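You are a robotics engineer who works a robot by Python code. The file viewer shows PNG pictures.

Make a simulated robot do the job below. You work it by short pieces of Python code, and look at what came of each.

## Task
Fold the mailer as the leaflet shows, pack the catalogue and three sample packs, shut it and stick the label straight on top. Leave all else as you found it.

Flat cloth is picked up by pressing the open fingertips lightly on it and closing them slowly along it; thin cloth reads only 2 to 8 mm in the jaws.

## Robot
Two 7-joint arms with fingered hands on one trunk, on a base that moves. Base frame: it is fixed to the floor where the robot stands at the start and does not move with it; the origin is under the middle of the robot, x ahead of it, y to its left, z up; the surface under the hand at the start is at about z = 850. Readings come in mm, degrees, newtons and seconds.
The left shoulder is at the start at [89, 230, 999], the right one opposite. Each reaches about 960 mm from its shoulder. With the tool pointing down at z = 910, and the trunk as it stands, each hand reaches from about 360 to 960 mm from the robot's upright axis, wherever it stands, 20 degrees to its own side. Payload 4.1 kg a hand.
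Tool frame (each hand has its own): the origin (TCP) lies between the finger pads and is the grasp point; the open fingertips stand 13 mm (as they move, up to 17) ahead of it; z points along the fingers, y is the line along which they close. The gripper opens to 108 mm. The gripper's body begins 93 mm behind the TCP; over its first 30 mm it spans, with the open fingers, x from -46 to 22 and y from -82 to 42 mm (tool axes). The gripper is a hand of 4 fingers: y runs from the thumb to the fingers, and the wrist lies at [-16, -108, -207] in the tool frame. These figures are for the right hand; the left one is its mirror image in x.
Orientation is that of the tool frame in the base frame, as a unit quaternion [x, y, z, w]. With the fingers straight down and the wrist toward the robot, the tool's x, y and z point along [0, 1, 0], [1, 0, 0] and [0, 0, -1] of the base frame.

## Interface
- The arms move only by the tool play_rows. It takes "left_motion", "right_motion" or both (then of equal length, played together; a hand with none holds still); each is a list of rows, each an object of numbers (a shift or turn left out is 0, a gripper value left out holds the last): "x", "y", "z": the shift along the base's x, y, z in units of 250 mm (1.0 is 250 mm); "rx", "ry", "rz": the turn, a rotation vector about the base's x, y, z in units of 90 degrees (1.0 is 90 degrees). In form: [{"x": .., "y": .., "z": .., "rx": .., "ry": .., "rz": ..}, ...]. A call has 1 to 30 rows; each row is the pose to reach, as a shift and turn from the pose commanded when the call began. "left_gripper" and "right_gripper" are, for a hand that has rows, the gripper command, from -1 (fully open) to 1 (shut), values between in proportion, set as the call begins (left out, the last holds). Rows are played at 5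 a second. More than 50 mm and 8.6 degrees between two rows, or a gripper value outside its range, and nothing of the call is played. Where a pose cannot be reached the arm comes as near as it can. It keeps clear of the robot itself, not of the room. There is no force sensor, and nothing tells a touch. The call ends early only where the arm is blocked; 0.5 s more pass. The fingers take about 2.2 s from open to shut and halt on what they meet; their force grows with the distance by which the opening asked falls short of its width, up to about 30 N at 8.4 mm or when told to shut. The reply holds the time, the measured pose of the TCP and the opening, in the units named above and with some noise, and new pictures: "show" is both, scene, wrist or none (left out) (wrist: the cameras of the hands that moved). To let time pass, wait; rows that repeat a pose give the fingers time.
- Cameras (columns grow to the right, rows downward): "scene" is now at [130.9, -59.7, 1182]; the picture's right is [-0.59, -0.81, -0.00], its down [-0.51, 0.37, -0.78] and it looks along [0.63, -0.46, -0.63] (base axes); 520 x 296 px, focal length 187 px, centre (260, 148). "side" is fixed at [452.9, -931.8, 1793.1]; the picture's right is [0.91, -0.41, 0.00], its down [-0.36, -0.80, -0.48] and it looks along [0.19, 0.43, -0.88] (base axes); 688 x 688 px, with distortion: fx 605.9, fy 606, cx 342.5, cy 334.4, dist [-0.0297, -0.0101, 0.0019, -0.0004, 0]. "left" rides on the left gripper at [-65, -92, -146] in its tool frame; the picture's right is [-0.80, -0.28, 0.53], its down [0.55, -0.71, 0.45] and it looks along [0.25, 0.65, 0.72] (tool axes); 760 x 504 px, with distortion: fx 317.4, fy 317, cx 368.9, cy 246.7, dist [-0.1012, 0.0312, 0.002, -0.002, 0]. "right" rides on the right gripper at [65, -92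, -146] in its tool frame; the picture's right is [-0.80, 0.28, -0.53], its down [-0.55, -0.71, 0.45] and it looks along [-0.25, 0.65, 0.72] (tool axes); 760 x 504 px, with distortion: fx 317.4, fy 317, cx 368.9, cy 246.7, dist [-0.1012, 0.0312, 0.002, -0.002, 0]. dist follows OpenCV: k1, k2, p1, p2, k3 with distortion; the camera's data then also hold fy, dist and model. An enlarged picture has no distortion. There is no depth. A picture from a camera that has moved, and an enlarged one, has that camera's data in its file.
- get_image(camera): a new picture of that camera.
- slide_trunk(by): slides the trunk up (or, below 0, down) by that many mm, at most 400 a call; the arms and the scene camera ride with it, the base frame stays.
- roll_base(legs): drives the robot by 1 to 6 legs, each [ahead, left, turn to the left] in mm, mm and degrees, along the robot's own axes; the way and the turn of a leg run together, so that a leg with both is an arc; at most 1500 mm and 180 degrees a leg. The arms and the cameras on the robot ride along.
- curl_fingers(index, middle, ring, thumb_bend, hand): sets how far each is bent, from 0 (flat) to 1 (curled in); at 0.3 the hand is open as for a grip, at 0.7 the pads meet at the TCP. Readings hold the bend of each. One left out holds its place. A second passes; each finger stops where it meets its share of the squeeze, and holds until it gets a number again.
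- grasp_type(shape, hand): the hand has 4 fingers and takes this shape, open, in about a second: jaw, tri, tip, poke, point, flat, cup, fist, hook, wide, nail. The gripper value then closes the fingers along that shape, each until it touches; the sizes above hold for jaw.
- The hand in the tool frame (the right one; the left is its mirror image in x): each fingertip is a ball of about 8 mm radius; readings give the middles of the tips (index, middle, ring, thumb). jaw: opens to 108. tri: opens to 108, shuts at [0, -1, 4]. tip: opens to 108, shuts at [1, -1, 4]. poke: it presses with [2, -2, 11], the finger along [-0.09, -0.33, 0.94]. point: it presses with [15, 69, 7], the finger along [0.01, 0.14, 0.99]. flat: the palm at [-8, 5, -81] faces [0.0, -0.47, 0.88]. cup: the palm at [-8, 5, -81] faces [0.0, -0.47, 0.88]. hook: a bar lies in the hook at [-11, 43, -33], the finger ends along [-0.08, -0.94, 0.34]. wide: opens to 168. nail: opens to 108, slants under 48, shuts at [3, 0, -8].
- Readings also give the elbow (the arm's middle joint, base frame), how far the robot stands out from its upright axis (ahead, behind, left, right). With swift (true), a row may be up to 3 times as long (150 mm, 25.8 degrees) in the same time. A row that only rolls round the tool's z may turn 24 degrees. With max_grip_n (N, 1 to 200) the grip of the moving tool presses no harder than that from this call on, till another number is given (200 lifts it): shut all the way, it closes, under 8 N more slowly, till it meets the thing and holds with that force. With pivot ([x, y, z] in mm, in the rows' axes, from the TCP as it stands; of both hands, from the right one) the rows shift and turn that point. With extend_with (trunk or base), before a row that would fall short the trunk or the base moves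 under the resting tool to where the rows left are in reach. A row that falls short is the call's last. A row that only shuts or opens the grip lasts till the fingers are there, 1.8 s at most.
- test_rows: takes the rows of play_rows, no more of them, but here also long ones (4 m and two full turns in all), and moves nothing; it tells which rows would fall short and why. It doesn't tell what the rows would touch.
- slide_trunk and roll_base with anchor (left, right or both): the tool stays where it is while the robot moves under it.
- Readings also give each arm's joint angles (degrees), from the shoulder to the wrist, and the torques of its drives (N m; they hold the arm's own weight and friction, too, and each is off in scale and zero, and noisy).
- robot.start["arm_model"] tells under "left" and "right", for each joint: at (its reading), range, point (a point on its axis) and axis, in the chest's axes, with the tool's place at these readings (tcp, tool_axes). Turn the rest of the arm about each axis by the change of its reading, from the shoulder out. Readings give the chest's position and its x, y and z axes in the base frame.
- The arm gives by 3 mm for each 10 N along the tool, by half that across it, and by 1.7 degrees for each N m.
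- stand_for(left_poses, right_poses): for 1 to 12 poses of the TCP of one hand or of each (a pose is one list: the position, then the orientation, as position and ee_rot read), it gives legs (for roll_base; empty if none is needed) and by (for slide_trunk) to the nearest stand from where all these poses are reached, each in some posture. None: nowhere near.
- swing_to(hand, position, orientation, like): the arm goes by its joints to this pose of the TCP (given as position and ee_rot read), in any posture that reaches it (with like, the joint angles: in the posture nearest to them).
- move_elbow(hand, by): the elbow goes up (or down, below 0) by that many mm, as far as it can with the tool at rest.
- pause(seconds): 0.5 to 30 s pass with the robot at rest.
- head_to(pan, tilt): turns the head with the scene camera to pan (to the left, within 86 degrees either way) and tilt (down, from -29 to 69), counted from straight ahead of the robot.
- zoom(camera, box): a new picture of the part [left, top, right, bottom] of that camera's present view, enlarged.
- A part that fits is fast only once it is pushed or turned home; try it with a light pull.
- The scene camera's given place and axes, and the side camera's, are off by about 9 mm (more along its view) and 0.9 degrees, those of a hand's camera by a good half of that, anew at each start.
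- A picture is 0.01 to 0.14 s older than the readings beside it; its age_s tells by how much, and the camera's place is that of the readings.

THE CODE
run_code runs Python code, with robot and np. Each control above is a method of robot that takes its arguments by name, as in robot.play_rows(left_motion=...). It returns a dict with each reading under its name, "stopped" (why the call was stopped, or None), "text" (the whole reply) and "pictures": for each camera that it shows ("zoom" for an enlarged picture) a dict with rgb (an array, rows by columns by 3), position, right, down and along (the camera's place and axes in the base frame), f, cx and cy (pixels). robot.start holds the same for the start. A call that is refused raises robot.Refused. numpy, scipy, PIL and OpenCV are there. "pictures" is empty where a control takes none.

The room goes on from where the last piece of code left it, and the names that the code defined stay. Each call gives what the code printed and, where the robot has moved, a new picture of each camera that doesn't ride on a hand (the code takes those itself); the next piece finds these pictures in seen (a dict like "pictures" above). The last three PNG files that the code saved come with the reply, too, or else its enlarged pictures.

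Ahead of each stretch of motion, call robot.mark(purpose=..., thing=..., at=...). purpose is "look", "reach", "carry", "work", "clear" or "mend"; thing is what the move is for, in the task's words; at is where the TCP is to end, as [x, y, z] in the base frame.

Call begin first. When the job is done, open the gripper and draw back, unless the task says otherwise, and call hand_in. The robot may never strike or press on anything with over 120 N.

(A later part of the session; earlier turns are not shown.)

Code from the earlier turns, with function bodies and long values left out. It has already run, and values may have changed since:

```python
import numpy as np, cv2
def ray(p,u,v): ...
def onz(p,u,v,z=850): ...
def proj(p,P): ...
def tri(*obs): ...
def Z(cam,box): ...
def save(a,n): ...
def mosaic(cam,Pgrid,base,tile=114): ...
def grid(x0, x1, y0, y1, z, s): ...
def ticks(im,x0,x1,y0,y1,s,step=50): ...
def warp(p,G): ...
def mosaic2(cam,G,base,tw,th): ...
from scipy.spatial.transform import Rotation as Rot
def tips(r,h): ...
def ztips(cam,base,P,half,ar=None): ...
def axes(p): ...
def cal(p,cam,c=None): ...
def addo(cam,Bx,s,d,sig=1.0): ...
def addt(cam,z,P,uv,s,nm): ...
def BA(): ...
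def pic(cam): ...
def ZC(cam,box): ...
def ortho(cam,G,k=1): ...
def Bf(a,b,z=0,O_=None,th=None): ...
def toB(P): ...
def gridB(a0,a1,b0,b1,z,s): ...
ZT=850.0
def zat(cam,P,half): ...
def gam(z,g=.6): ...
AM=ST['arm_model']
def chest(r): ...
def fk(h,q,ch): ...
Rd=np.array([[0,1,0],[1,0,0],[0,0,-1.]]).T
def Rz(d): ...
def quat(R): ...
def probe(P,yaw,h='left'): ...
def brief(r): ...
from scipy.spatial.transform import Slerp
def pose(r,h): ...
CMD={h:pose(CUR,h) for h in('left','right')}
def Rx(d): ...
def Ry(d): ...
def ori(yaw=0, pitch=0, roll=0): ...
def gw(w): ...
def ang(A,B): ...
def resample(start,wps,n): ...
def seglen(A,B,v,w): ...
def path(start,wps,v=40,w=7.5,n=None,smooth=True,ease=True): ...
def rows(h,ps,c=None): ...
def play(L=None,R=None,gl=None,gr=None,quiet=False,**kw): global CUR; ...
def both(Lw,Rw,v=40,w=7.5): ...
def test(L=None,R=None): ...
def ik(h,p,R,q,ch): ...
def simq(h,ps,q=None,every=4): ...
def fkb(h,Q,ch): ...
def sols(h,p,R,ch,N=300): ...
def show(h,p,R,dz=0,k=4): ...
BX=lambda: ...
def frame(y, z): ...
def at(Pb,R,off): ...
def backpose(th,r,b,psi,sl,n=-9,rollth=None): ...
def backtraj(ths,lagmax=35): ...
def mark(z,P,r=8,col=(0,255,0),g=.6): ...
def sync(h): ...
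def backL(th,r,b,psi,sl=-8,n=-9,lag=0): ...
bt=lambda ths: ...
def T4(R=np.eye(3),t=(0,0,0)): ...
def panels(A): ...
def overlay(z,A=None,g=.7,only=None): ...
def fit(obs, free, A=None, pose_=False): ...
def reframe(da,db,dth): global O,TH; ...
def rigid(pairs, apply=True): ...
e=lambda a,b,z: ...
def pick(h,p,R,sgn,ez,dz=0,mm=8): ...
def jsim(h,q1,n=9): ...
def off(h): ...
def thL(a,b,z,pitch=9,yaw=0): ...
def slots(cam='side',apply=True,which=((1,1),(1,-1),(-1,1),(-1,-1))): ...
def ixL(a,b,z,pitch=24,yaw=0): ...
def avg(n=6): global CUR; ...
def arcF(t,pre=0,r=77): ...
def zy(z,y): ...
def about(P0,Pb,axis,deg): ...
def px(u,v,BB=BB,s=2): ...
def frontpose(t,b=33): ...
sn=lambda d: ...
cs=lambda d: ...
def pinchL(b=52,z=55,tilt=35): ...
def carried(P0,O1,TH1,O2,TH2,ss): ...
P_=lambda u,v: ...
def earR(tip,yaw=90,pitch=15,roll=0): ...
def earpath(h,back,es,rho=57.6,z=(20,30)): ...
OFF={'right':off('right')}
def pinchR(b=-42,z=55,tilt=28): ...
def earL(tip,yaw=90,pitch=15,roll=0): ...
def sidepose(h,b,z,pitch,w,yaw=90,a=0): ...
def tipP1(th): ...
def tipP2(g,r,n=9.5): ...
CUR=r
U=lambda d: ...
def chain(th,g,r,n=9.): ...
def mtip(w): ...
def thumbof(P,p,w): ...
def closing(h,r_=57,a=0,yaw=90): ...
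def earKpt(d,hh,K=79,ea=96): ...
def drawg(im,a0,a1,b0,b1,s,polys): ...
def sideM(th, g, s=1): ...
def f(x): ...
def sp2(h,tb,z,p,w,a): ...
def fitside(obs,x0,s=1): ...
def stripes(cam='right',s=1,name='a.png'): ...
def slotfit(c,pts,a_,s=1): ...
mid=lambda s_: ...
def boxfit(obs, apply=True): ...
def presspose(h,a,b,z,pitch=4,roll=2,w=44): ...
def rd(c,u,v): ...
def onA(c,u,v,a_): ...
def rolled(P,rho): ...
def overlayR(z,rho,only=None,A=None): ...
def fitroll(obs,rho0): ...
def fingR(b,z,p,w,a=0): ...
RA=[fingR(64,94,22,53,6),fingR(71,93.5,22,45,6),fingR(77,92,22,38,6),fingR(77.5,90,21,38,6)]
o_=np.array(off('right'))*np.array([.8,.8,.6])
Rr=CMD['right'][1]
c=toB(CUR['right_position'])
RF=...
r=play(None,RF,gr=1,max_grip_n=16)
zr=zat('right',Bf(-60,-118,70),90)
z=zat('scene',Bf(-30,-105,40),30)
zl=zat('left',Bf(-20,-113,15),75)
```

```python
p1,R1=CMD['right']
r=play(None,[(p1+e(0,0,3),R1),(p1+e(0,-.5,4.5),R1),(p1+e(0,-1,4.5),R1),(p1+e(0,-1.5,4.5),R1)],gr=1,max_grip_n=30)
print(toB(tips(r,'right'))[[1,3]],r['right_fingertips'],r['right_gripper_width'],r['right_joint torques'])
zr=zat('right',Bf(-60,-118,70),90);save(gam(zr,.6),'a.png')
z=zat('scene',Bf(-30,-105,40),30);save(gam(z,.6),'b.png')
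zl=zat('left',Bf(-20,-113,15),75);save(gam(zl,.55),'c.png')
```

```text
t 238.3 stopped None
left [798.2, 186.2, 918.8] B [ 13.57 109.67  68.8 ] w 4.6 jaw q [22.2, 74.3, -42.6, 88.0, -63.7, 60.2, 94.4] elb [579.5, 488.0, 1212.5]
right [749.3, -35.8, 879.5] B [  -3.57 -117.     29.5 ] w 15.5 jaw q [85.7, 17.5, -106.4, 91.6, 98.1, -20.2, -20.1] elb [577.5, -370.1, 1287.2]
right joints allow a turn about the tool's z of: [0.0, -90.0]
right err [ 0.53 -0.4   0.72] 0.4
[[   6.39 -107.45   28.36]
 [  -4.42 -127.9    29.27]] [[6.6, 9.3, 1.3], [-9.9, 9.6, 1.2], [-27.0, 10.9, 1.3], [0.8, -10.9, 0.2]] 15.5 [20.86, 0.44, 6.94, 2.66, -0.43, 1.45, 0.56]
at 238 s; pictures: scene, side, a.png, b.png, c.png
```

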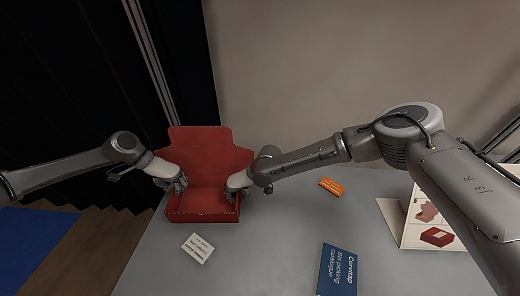

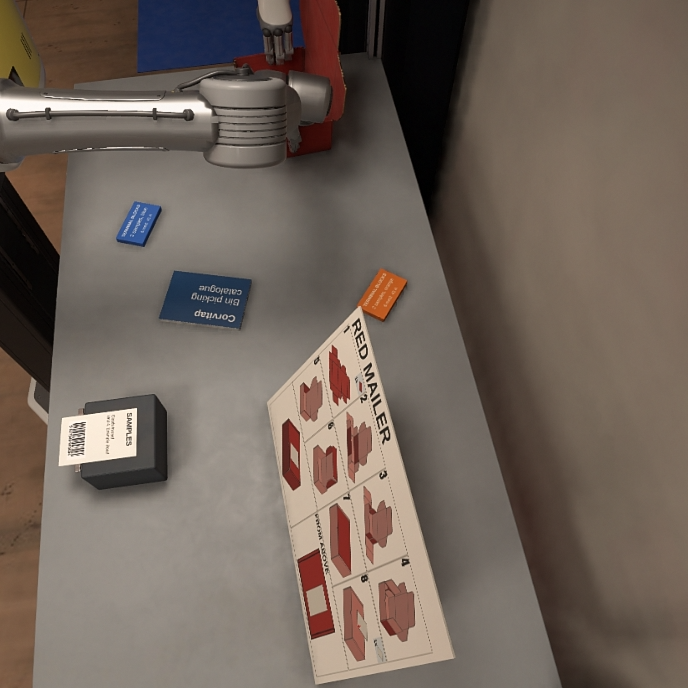

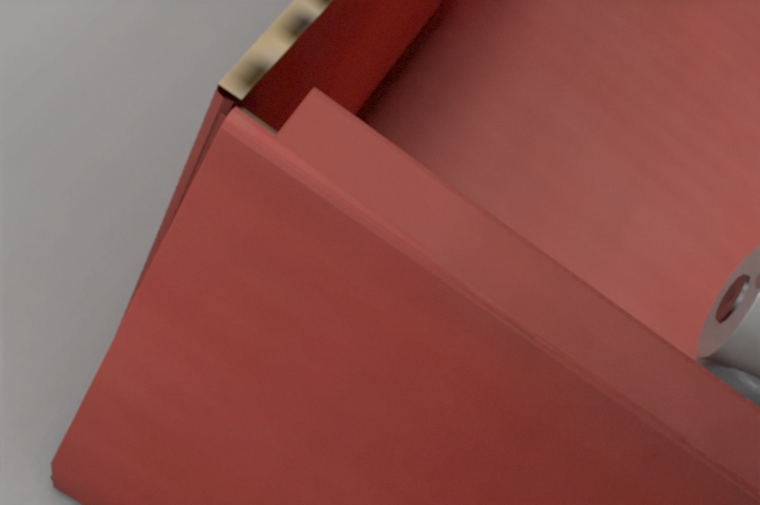

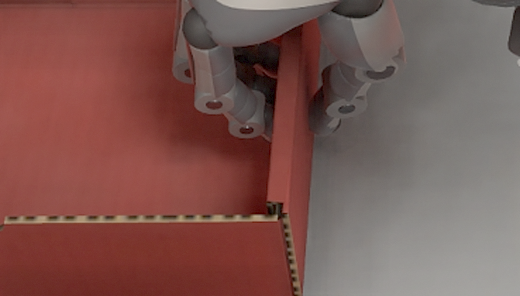

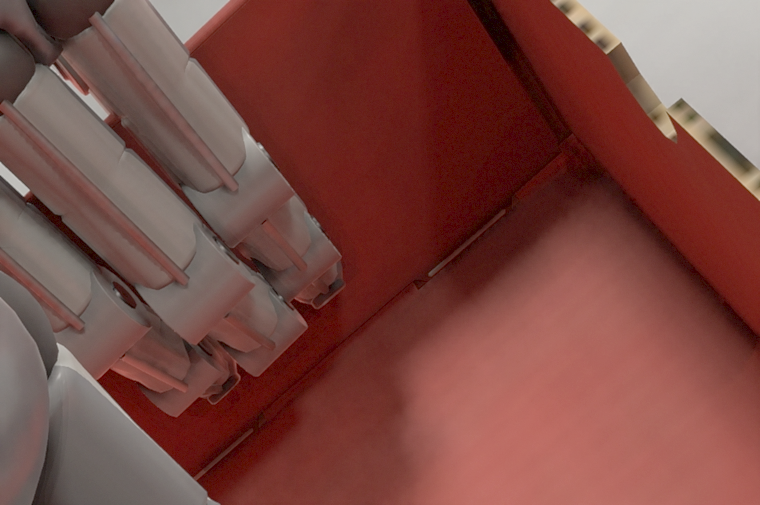

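```python
zl=zat('left',Bf(-40,-113,4),32);save(gam(zl,.45),'a.png')
zr=zat('right',Bf(0,113,10),75);save(gam(zr,.55),'b.png')
z=zat('scene',Bf(0,113,30),30);save(gam(z,.6),'c.png')
```

```text
at 238 s; pictures: a.png, b.png, c.png
```

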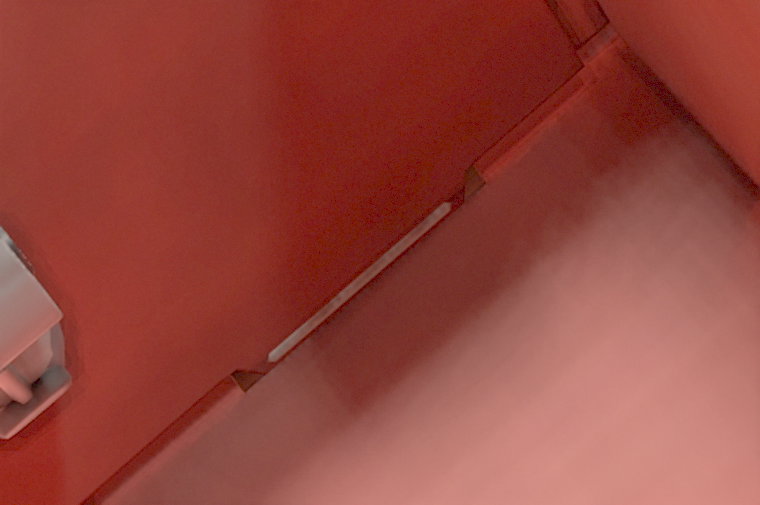

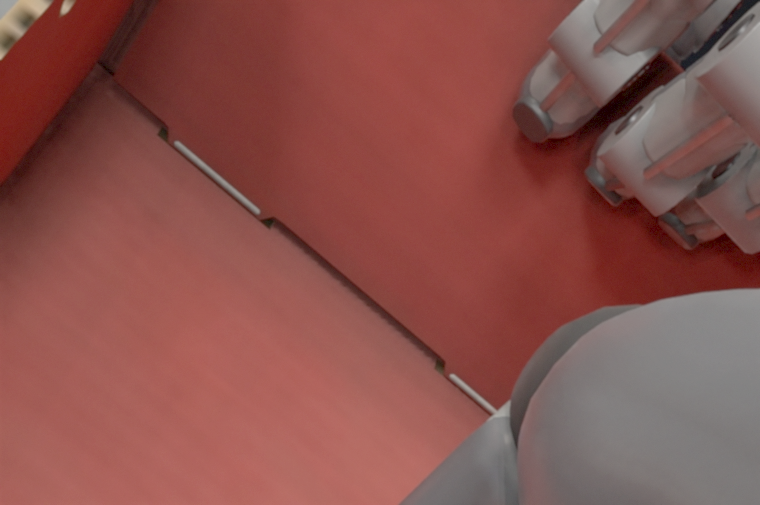

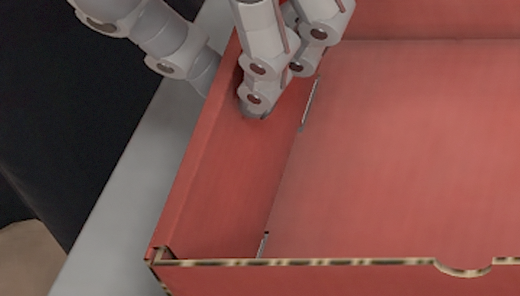

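```python
p1,R1=CMD['right'];c=toB(p1)
pp=presspose('right',-46,115,98,roll=7)
sl=Slerp([0,1],Rot.from_matrix([R1,pp[1]]));mid=lambda s_:sl(s_).as_matrix()
RG=[(p1+[0,0,1],R1),(p1+[0,0,8],R1)]
RG+=path(RG[-1],[(Bf(c[0]-3,c[1]+2,104),mid(.1)),(Bf(-35,-40,118),mid(.5)),(pp[0]+e(0,-15,12),pp[1]),pp],v=36)
test(None,RG);q=simq('right',RG,every=3)
ft=np.array([[9,30,4],[-10,30,4],[-28,30,0],[1,-30,3],[-51,32,-84],[65,-92,-146]])
for p,R in RG[::2]+[pp]: print(np.round(toB(p+ft@R.T)).astype(int).tolist())
```

```text
every row is in reach
right fingertips at the last pose, as now bent (base frame): [[721.0, 182.0, 947.0], [737.0, 181.0, 949.0], [754.0, 179.0, 951.0], [723.0, 162.0, 946.0]]
right 2 [  89   20 -105   95  100  -22  -19] e 0 elbB [-122. -480.  465.] wrB [  11. -225.  277.]
right 5 [  98   17 -110  102   85  -13    4] e 0 elbB [-119. -446.  519.] wrB [ -19. -183.  321.]
right 8 [  93    7 -104   95   63  -20   23] e 0 elbB [-116. -386.  466.] wrB [-55. -83. 316.]
right 10 [  91    0 -103   88   61  -21   24] e 0 elbB [-123. -344.  440.] wrB [-64. -38. 298.]
[[-13, -87, 26], [6, -87, 26], [24, -87, 30], [-5, -147, 27], [47, -85, 114], [-69, -209, 176]]
[[-14, -86, 66], [5, -86, 66], [23, -86, 70], [-6, -146, 67], [46, -85, 154], [-70, -209, 215]]
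[[-20, -76, 106], [-1, -76, 106], [17, -76, 111], [-12, -136, 106], [38, -75, 195], [-80, -200, 253]]
[[-46, -1, 115], [-27, -1, 116], [-9, -1, 121], [-38, -61, 114], [8, -2, 206], [-111, -129, 256]]
[[-59, 67, 112], [-40, 67, 114], [-23, 67, 119], [-51, 7, 110], [-9, 64, 205], [-130, -63, 248]]
[[-65, 115, 96], [-46, 115, 98], [-28, 115, 104], [-56, 55, 94], [-16, 111, 190], [-137, -17, 229]]
[[-65, 115, 96], [-46, 115, 98], [-28, 115, 104], [-56, 55, 94], [-16, 111, 190], [-137, -17, 229]]
at 238 s; pictures: scene, side
```

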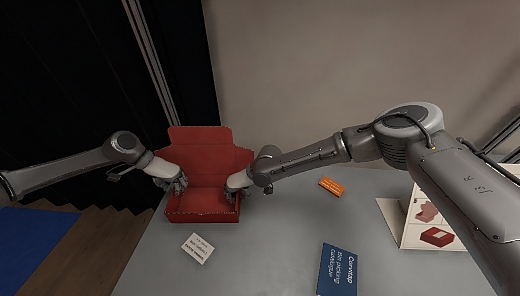

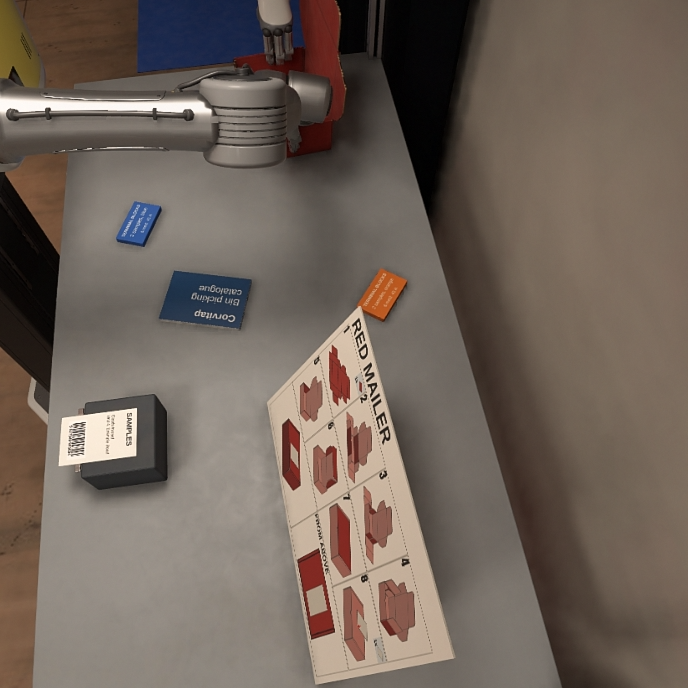

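```python
robot.mark(purpose='clear',thing='mailer right wall',at=[float(x) for x in p1])
r=play(None,[CMD['right']],gr=gw(44),quiet=True);print(r['right_gripper_width'])
zl=zat('left',Bf(-40,-113,4),32);save(gam(zl,.45),'a.png')
zl2=zat('left',Bf(0,-113,30),100);save(gam(zl2,.5),'b.png')
```

```text
right err [ 0.7   1.24 -1.48] 0.4
43.2
at 241 s; pictures: scene, side, a.png, b.png
```

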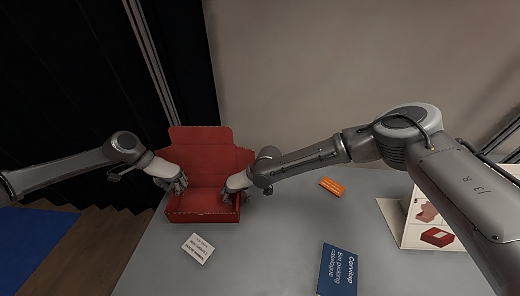

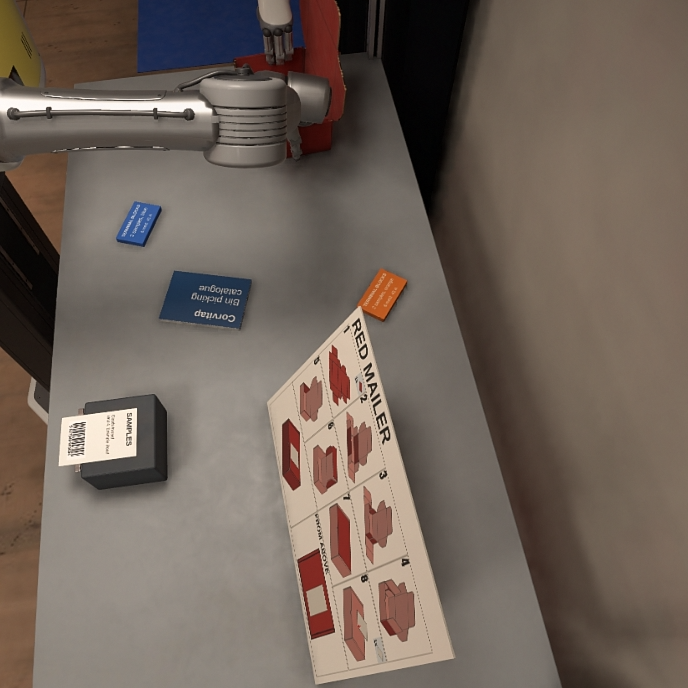

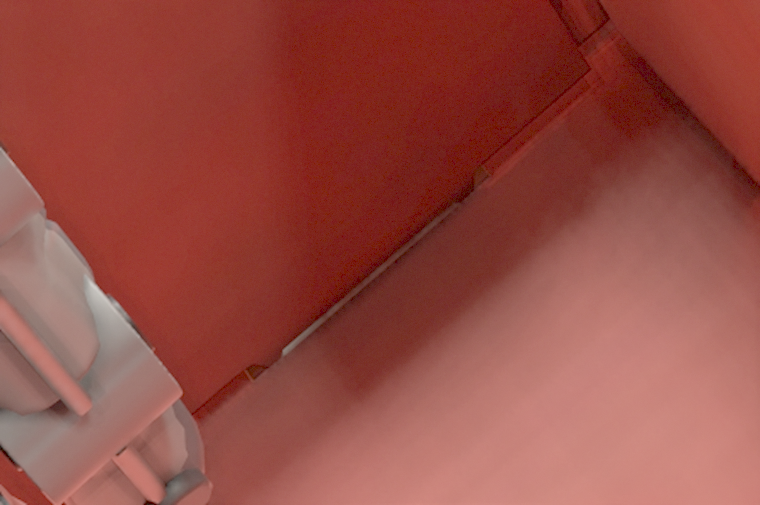

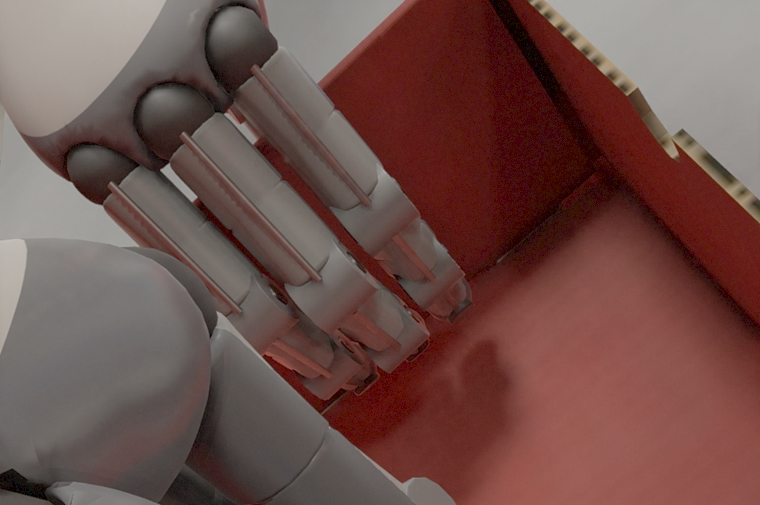

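```python
robot.mark(purpose='reach',thing='mailer left wall fold',at=[float(x) for x in pp[0]])
RG=path(CMD['right'],[(Bf(c[0]-3,c[1]+2,104),mid(.1)),(Bf(-35,-40,118),mid(.5)),(pp[0]+e(0,-15,12),pp[1]),pp],v=36)
r=play(None,RG)
T=tips(r,'right');print(toB(T),r['right_joint torques'],r['right_fingertips'])
z=zat('scene',Bf(-60,113,80),22);save(mark(z,T,7.5),'a.png')
zl=zat('left',Bf(-55,118,85),90);save(mark(zl,T,7.5),'b.png')
zr=zat('right',Bf(-55,113,70),100);save(mark(zr,T,7.5),'c.png')
```

```text
t 243.6 stopped None
left [798.6, 185.4, 920.6] B [ 14.08 108.94  70.6 ] w 3.4 jaw q [22.4, 74.4, -42.6, 88.3, -63.8, 60.2, 94.7] elb [580.3, 489.6, 1211.8]
right [726.0, 171.2, 948.8] B [-55.8   84.65  98.8 ] w 43.2 jaw q [90.1, -0.3, -101.5, 88.6, 60.5, -23.3, 22.9] elb [593.6, -248.6, 1280.5]
right joints allow a turn about the tool's z of: [80.0, 0.0]
right err [ 0.06 -0.14  0.1 ] 0.2
[[-64.31 113.68  95.37]
 [-45.77 113.45  97.83]
 [-28.22 114.86 102.6 ]
 [-52.16  54.81  94.3 ]] [21.22, 6.41, 6.93, 0.87, -1.11, 0.63, 0.39] [[8.9, 28.8, 4.3], [-9.8, 28.6, 4.1], [-27.8, 30.2, 1.6], [-3.1, -30.1, 2.9]]
at 244 s; pictures: scene, side, a.png, b.png, c.png
```

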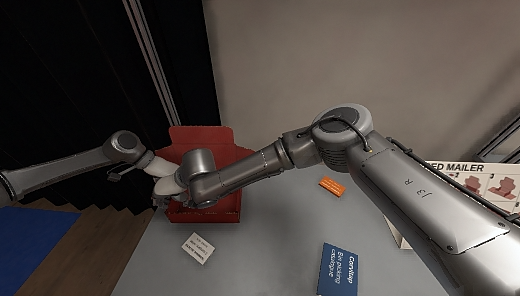

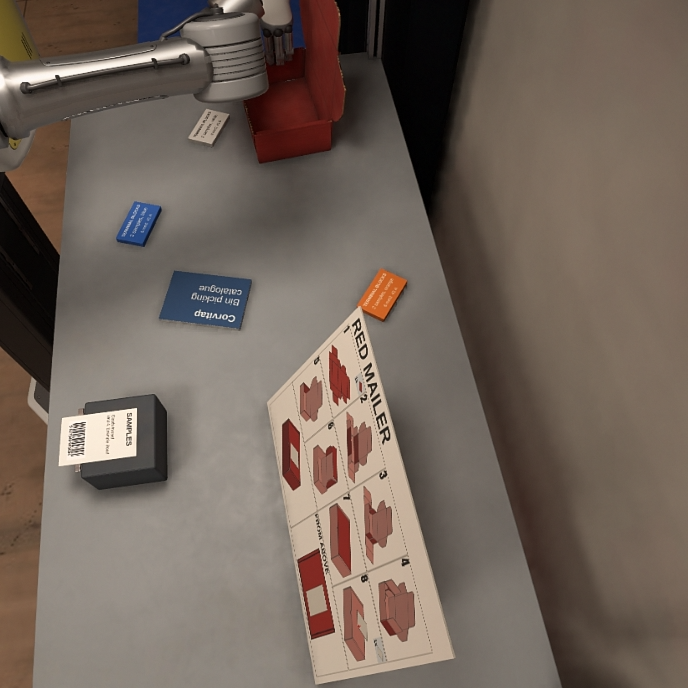

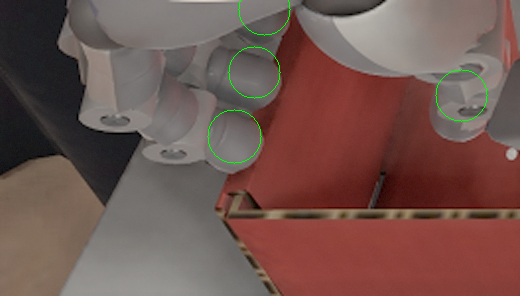

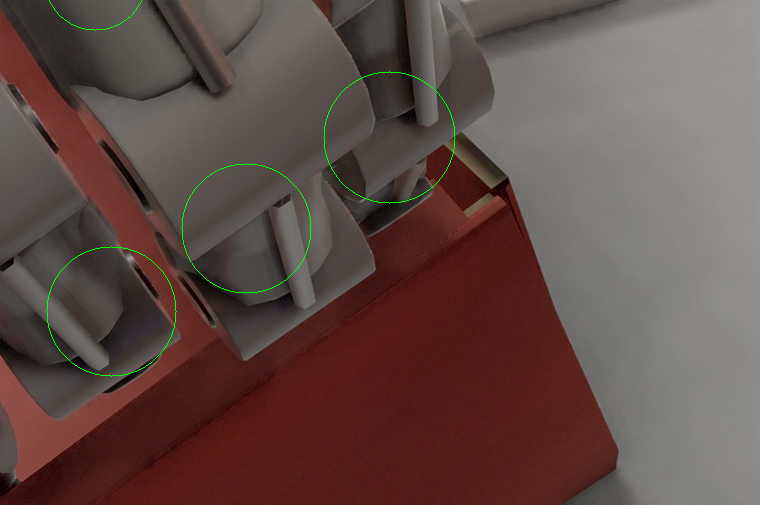

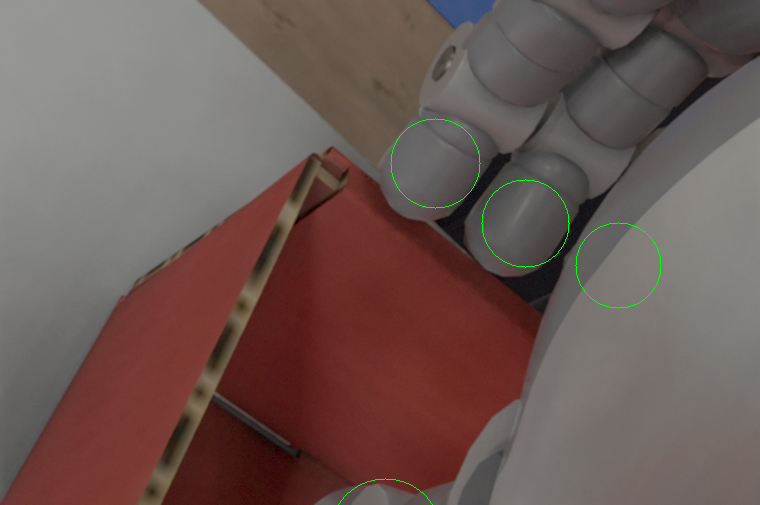

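```python
X=tri((zr,350,171),(z,245,190));rb=toB(X[0]);print(rb,X[1])
p2,R2=CMD['right'];db_=float(np.clip(rb[1]-toB(T[0])[1],-3,3))-0.8;dz=toB(T[0])[2]-7.5-rb[2]
print(db_,dz)
robot.mark(purpose='work',thing='mailer left wall fold',at=[float(x) for x in p2+e(0,db_,-dz-12)])
r=play(None,[(p2+e(0,db_-k,-d),R2) for k,d in((0,dz*.5),(.3,dz+3),(1,dz+8),(1.8,dz+12))],quiet=True)
print(toB(tips(r,'right')),r['right_joint torques'])
pl,Rl=CMD['left']
r=play([(pl+e(0,2,2),Rl),(pl+e(0,5,3),Rl),(pl+e(0,7,3),Rl)],gl=gw(34),max_grip_n=30,quiet=True)
print(r['left_gripper_width'],off('right'),toB(tips(r,'right')))
zr=zat('right',Bf(-40,113,5),32);save(gam(zr,.5),'a.png')
zr2=zat('right',Bf(-74,116,78),45);save(gam(zr2,.55),'b.png')
z=zat('scene',Bf(-30,113,50),30);save(gam(z,.6),'c.png')
```

```text
[-72.58 112.46  81.93] [0.5, 0.5]
-2.0257668634117634 5.946693943707032
right err [-0.92  2.03 10.25] 1.9
[[-65.24 112.15  88.65]
 [-46.7  111.79  91.04]
 [-29.13 113.    95.81]
 [-53.21  53.33  85.42]] [12.33, 1.66, -5.29, 1.7, 0.57, -2.75, 0.19]
left err [ 0.67  1.29 -0.1 ] 0.2
23.9 [ 0.38  1.84 10.15] [[-64.25 113.19  88.12]
 [-45.68 111.64  91.14]
 [-28.1  112.82  95.88]
 [-52.17  53.22  85.08]]
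at 246 s; pictures: scene, side, a.png, b.png, c.png
```

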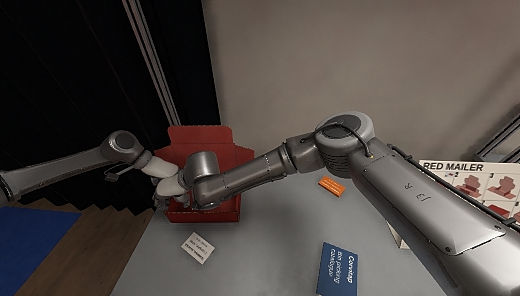

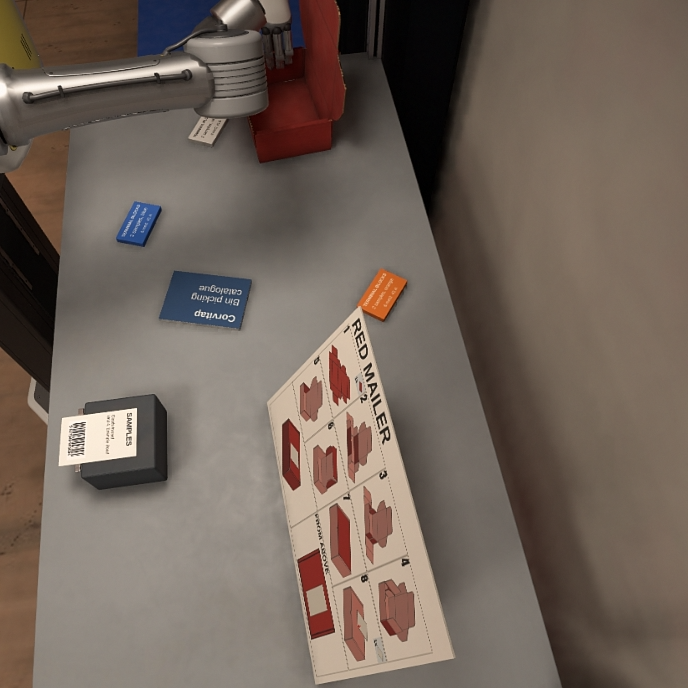

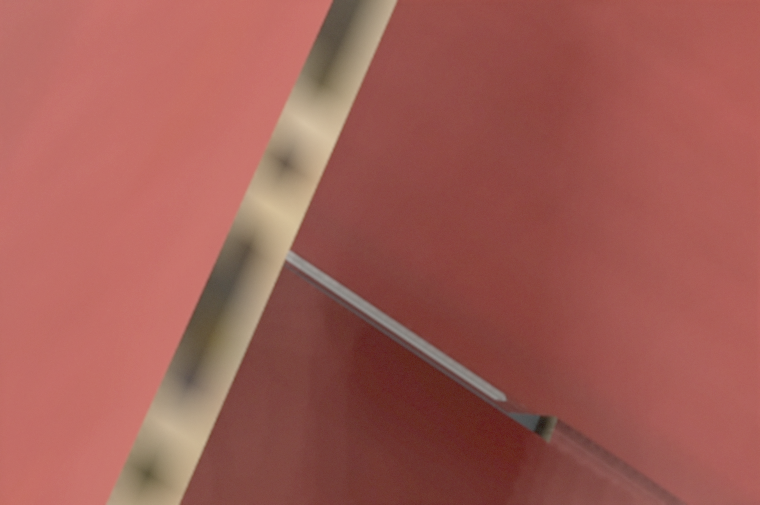

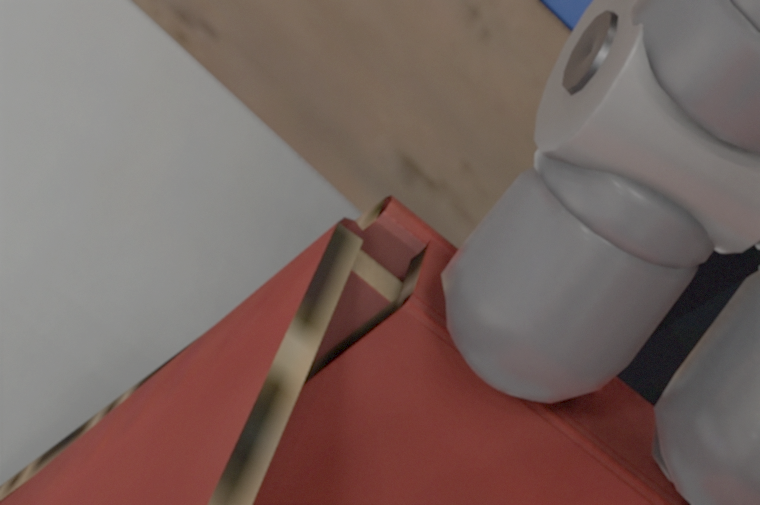

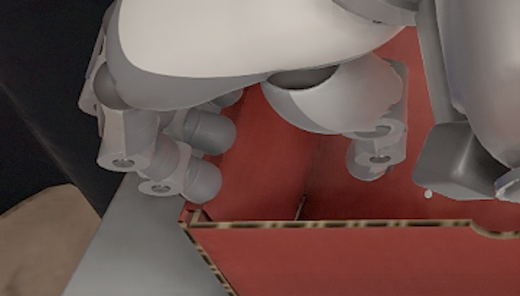

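```python
def orthoW(cam,x0,x1,y0,y1,z,s):
    return ortho(cam,grid(x0,x1,y0,y1,z,s))
ims=[]
for nm,(cx_,cy_),zz in(('cat',(470,-308),858),('blue',(390,-75),861),('orange',(768,-428),861),('white',(611,109),861)):
    h=105 if nm=='cat' else 70;s_=420/(2*h)
    im=orthoW('side',cx_-h,cx_+h,cy_-h,cy_+h,zz,s_);ims.append(gam({'rgb':im},.7))
save(np.vstack([np.hstack(ims[:2]),np.hstack(ims[2:])]),'a.png')
zc=zat('side',[470,-308,855],57);save(gam(zc,.7),'b.png')
zc2=zat('scene',[500,-300,855],43);save(gam(zc2,.7),'c.png')
```

```text
at 246 s; pictures: a.png, b.png, c.png
```

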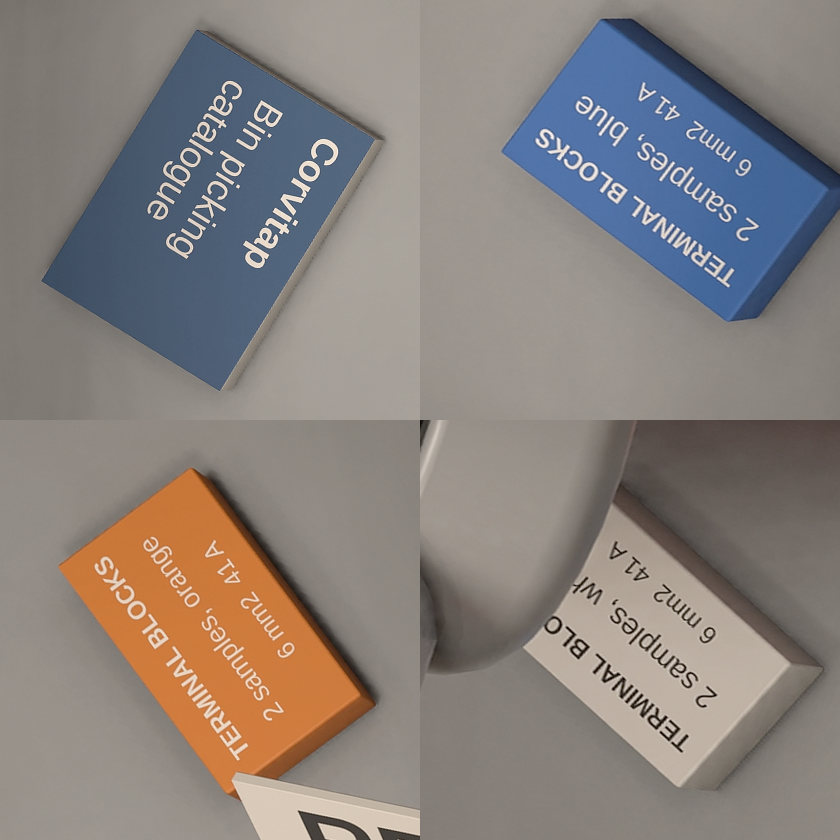

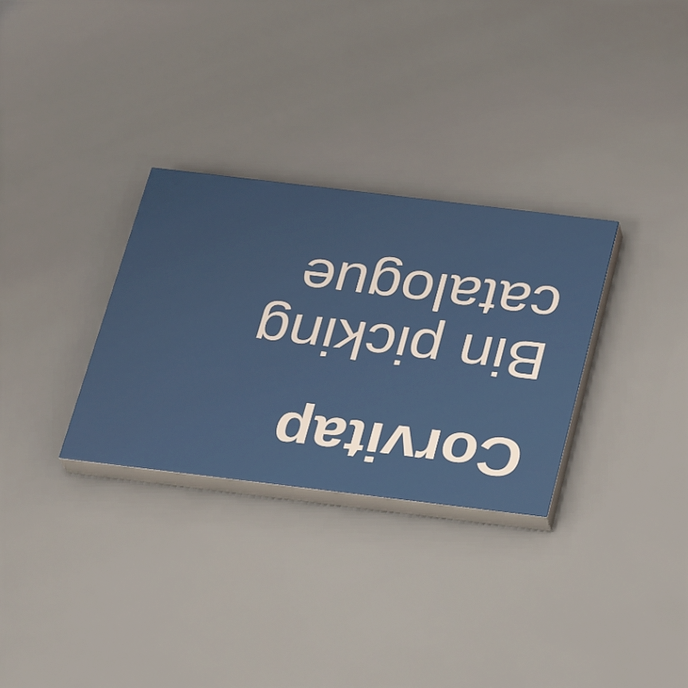

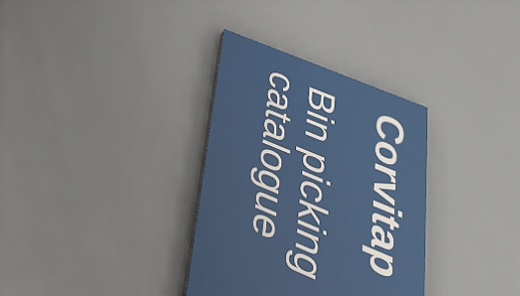

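```python
def thick(c,top,bot):
    B=onz(c,*bot,ZT);ts=np.arange(2,16,.1);d=[np.linalg.norm(proj(c,B+[0,0,t])-top) for t in ts];return ts[int(np.argmin(d))],min(d)
print(thick(zc,(547,517),(551,531)),thick(zc,(60,459),(67,473)))
am=robot.start['arm_model']
for h in('left','right'):
    J=am[h]['joints'] if 'joints' in am[h] else am[h]
    print(h,[j['range'] for j in J] if isinstance(J,list) else J.keys())
ITEM=dict(cat=(np.array([469.6,-307.6]),-31.8),blue=(np.array([403,-86.5]),53.),orange=(np.array([767.6,-427.8]),36.2),white=(np.array([610.7,109.5]),48.))
def W(yaw,pitch=0,roll=0): return Rz(yaw)@Rd@Rx(-pitch)@Ry(roll)
```

```text
(np.float64(8.600000000000005), np.float64(0.21717026458951297)) (np.float64(8.300000000000006), np.float64(0.40615319640753156))
left dict_keys(['at', 'range', 'point', 'axis', 'slides', 'tcp', 'tool_axes'])
right dict_keys(['at', 'range', 'point', 'axis', 'slides', 'tcp', 'tool_axes'])
at 246 s; pictures: none, as the robot has not moved
```

```python
print(AM['left']['range'],AM['right']['range'])
c0,M0=chest(CUR)
def marg(h,p,R,dz=0,ch=None):
    Q,mg,pts=sols(h,np.array(p,float),R,ch or (c0+[0,0,dz],M0),200);out=[]
    for sg in(1,-1):
        idx=np.where((Q[:,5]*sg>0)&(pts[:,3,2]>ZT+130))[0]
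        if len(idx): i=idx[np.argmax(mg[idx])];out.append(f"m{int(mg[i]):3d} q{np.round(Q[i]).astype(int).tolist()} el{np.round(pts[i,3]).astype(int).tolist()}")
        else: out.append('none')
    return ' | '.join(out)
for dz in(0,110):
    print('dz',dz)
    for nm,hs in(('cat',['right']),('blue',['left','right']),('orange',['right']),('white',['left'])):
        c,an=ITEM[nm]
        for h in hs:
            for k in(-180,-90,0,90):
                yw=an+k
                if nm=='cat' and k in(-90,90): continue
                if abs(yw+20)>150: continue
                print(nm,h,'yaw',round(yw),marg(h,[c[0],c[1],862],W(yw),dz))
    for h,yws in(('right',(0,45,90)),('left',(0,-45,-90))):
        for yw in yws: print('box',h,yw,marg(h,Bf(0,0,22),ori(yw),dz))
```

```text
[[-66.0, 170.0], [-23.0, 147.0], [-147.0, 147.0], [2.0, 144.0], [-164.0, 164.0], [-115.0, 115.0], [-172.0, 172.0]] [[-66.0, 170.0], [-23.0, 147.0], [-147.0, 147.0], [2.0, 144.0], [-164.0, 164.0], [-115.0, 115.0], [-172.0, 172.0]]
dz 0
cat right yaw -32 m  5 q[83, 30, -131, 138, -158, 91, -22] el[541, -455, 1286] | m  5 q[-7, 37, -55, 138, -21, -91, 71] el[95, -442, 991]
blue left yaw -127 m 18 q[20, 32, -61, 126, -127, 71, 147] el[556, 307, 999] | m 10 q[78, 26, -136, 132, -13, -34, 71] el[741, 121, 1238]
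blue left yaw -37 m 11 q[83, -10, -120, 131, -147, 104, -28] el[616, -90, 1215] | m 14 q[-50, -4, -61, 129, -45, -61, 11] el[69, 202, 1042]
blue left yaw 53 m 12 q[82, -10, -112, 104, -96, 95, 29] el[615, -91, 1213] | m 10 q[93, -13, -116, 127, 88, -83, -129] el[601, -119, 1269]
blue right yaw -127 m 23 q[76, 0, -109, 103, -88, 89, 47] el[574, -274, 1193] | m 17 q[92, -4, -115, 126, 98, -70, -113] el[595, -220, 1283]
blue right yaw -37 m  8 q[83, -14, -118, 123, -126, 104, 1] el[572, -175, 1213] | m 21 q[-40, 0, -67, 122, -65, -81, 60] el[-6, -125, 1003]
blue right yaw 53 m  5 q[29, 40, -76, 139, -157, 66, -156] el[308, -515, 1049] | m  5 q[70, 26, -141, 138, -21, -66, 96] el[515, -451, 1187]
orange right yaw -144 m 24 q[80, 18, -122, 32, -70, 89, -30] el[566, -387, 1245] | m  9 q[58, -14, 36, 33, -57, -106, 129] el[535, -239, 1115]
orange right yaw -54 m 36 q[82, 39, -110, 81, -127, 60, -65] el[511, -499, 1307] | m 42 q[69, 44, -104, 98, 35, -72, 127] el[463, -537, 1242]
orange right yaw 36 m 50 q[63, 53, -97, 70, -46, 23, 120] el[410, -575, 1237] | m 54 q[33, 38, -36, 89, 63, -60, -22] el[347, -520, 1073]
orange right yaw 126 m 15 q[76, 6, 131, 31, 82, 99, 8] el[563, -364, 1207] | m 21 q[73, 20, -89, 24, 128, -94, -134] el[552, -400, 1213]
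white left yaw -132 m 35 q[7, 55, -29, 108, -92, 79, 96] el[520, 460, 1083] | m 13 q[-2, 40, -15, 131, 77, -98, -66] el[452, 415, 1009]
white left yaw -42 m  9 q[-13, 56, -18, 135, -148, 59, -158] el[416, 504, 1086] | m  8 q[60, 72, -135, 136, -31, -57, 116] el[666, 429, 1272]
white left yaw 48 m 17 q[79, 36, -122, 126, -125, 91, 7] el[753, 173, 1273] | m  0 q[59, 48, -117, 144, 37, -111, -171] el[714, 299, 1188]
box right 0 m 15 q[77, -7, -86, 67, -142, 72, -90] el[577, -220, 1204] | m 17 q[73, -6, -99, 81, 31, -76, 107] el[565, -236, 1171]
box right 45 m 25 q[72, 3, -82, 69, -129, 45, -145] el[569, -290, 1183] | m 26 q[73, 4, -99, 85, 33, -45, 67] el[568, -299, 1183]
box right 90 m 23 q[76, 1, -98, 51, -56, 36, 121] el[576, -273, 1199] | m 25 q[74, 3, -89, 75, 86, -38, -20] el[573, -288, 1194]
box left 0 m  9 q[39, 65, -63, 121, -154, 72, -96] el[647, 425, 1194] | m 19 q[3, 34, -31, 125, 1, -84, 54] el[465, 367, 983]
box left -45 m 29 q[58, 74, -89, 111, -135, 25, -138] el[667, 431, 1289] | m 26 q[67, 74, -120, 116, -14, -24, 101] el[678, 419, 1308]
box left -90 m 52 q[20, 57, -34, 91, -87, 61, 115] el[586, 435, 1113] | m 29 q[10, 38, -12, 114, 70, -85, -46] el[523, 376, 1013]
dz 110
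cat right yaw -32 m  2 q[76, 16, -142, 120, -162, 84, -11] el[556, -387, 1320] | m 26 q[-28, 6, -30, 118, -28, -61, 39] el[38, -215, 1070]
blue left yaw -127 m 34 q[17, 33, -68, 109, -128, 56, 135] el[533, 318, 1100] | m 23 q[50, 32, -121, 120, 7, -33, 30] el[680, 229, 1204]
blue left yaw -37 m  9 q[-11, 23, -62, 127, 155, 75, -135] el[333, 332, 1060] | m 30 q[-31, 11, -63, 113, -45, -59, 43] el[183, 292, 1086]
blue left yaw 53 m 14 q[61, -8, -115, 90, -114, 100, 19] el[596, -34, 1211] | m 12 q[69, -10, -126, 113, 73, -94, -137] el[602, -57, 1243]
blue right yaw -127 m 22 q[60, 0, -111, 88, -102, 92, 38] el[525, -283, 1210] | m 21 q[67, -2, -120, 112, 82, -84, -118] el[548, -271, 1246]
blue right yaw -37 m 18 q[-13, 16, -66, 125, 139, 96, -107] el[96, -303, 1052] | m 32 q[-25, 10, -70, 107, -55, -82, 83] el[34, -226, 1070]
blue right yaw 53 m 14 q[-20, 20, -36, 119, -150, 62, 135] el[46, -321, 1072] | m 23 q[43, 34, -124, 121, -22, -51, 73] el[377, -498, 1180]
orange right yaw -144 none | none
orange right yaw -54 m 32 q[73, 29, -114, 66, -131, 52, -62] el[524, -460, 1336] | m 48 q[55, 36, -97, 81, 25, -67, 122] el[445, -502, 1249]
orange right yaw 36 m 52 q[53, 42, -94, 54, -34, 23, 101] el[416, -533, 1259] | m 65 q[51, 43, -81, 75, 86, -24, -22] el[406, -541, 1259]
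orange right yaw 126 none | none
white left yaw -132 m 50 q[11, 54, -46, 94, -90, 64, 84] el[534, 444, 1185] | m 27 q[-2, 39, -26, 116, 70, -86, -78] el[444, 410, 1112]
white left yaw -42 m 14 q[-26, 22, -2, 116, -146, 54, 157] el[260, 375, 1090] | m 26 q[39, 65, -117, 118, -34, -51, 114] el[630, 434, 1285]
white left yaw 48 m 25 q[65, 33, -120, 111, -135, 90, 1] el[727, 193, 1286] | m 23 q[-21, 1, -29, 110, -45, -91, 88] el[247, 222, 1050]
box right 0 m  8 q[68, -14, -93, 50, -148, 60, -91] el[545, -182, 1255] | m 10 q[58, -12, -102, 61, 20, -66, 102] el[513, -204, 1199]
box right 45 m 18 q[62, -4, -86, 52, -131, 34, -153] el[539, -253, 1230] | m 20 q[59, -3, -100, 67, 26, -37, 59] el[524, -265, 1207]
box right 90 m 12 q[66, -10, -110, 30, -34, 35, 98] el[541, -215, 1238] | m 16 q[64, -7, -90, 54, 92, -36, -39] el[543, -234, 1237]
box left 0 none | m 36 q[-5, 19, -25, 108, -9, -67, 43] el[390, 304, 1052]
box left -45 m 23 q[39, 64, -77, 96, -138, 22, -148] el[646, 421, 1294] | m 43 q[45, 65, -103, 101, -18, -21, 96] el[656, 415, 1307]
box left -90 m 65 q[28, 57, -61, 78, -71, 42, 99] el[612, 413, 1229] | m 43 q[10, 40, -25, 100, 70, -69, -55] el[522, 381, 1126]
at 246 s; pictures: none, as the robot has not moved
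```

```python
c,an=ITEM['cat']
for dz in(0,60,110):
    print(dz,'R148',marg('right',[c[0],c[1],850],W(148.2),dz))
    print(dz,'L-32',marg('left',[c[0],c[1],850],W(-31.8),dz))
    print(dz,'R-32',marg('right',[c[0],c[1],850],W(-31.8),dz))
show('right',np.array([c[0],c[1],850.]),W(-31.8),dz=110,k=6)
zd=zat('side',[260,-525,915],62);save(gam(zd,.7),'a.png')
```

```text
0 R148 m 42 q[64, 53, -104, 101, -70, 64, 59] el[410, -576, 1241] | m 21 q[85, 46, -124, 122, 115, -42, -105] el[483, -531, 1336]
0 L-32 m 17 q[79, -6, -99, 96, -144, 87, -64] el[635, -68, 1204] | m 20 q[68, -2, -110, 108, 24, -94, 126] el[638, -24, 1143]
0 R-32 m  4 q[82, 29, -132, 136, -159, 90, -21] el[541, -452, 1276] | m  7 q[-8, 36, -55, 136, -22, -89, 71] el[88, -435, 989]
60 R148 m 47 q[53, 49, -95, 93, -77, 68, 57] el[389, -565, 1235] | m 28 q[72, 46, -115, 116, 105, -49, -103] el[457, -546, 1317]
60 L-32 m 14 q[74, -9, -105, 88, -148, 81, -62] el[616, -71, 1234] | m 21 q[44, -1, -102, 96, 4, -93, 105] el[572, 45, 1083]
60 R-32 m  2 q[79, 21, -139, 127, -161, 87, -14] el[553, -412, 1296] | m 19 q[-30, -2, -26, 124, -27, -65, 27] el[51, -164, 1023]
110 R148 m 48 q[50, 45, -96, 85, -78, 66, 53] el[390, -548, 1254] | m 35 q[63, 44, -110, 108, 101, -52, -105] el[440, -542, 1311]
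110 L-32 m 12 q[3, -9, -55, 93, 152, 75, -136] el[360, 103, 1047] | m 21 q[35, -2, -100, 87, -4, -86, 100] el[530, 66, 1099]
110 R-32 m  1 q[75, 15, -144, 118, -162, 83, -10] el[556, -380, 1311] | m 28 q[-27, 7, -30, 116, -29, -59, 41] el[37, -221, 1069]
    [-27   7 -30 116 -29 -59  41] m 28 elb [-683 -401  219]
    [-31  -7 -21 116 -27 -54  23] m 15 elb [-671 -310  228]
    [ -1  42 -69 118 -24 -76  92] m 26 elb [-565 -645  269]
    [ 24  50 -99 120 -18 -83 118] m 24 elb [-436 -698  328]
    [  38   48 -116  120  -14  -85  133] m 23 elb [-362 -695  362]
    [  56   40 -138  121   -7  -87  153] m 9 elb [-264 -655  407]
at 246 s; pictures: a.png
```

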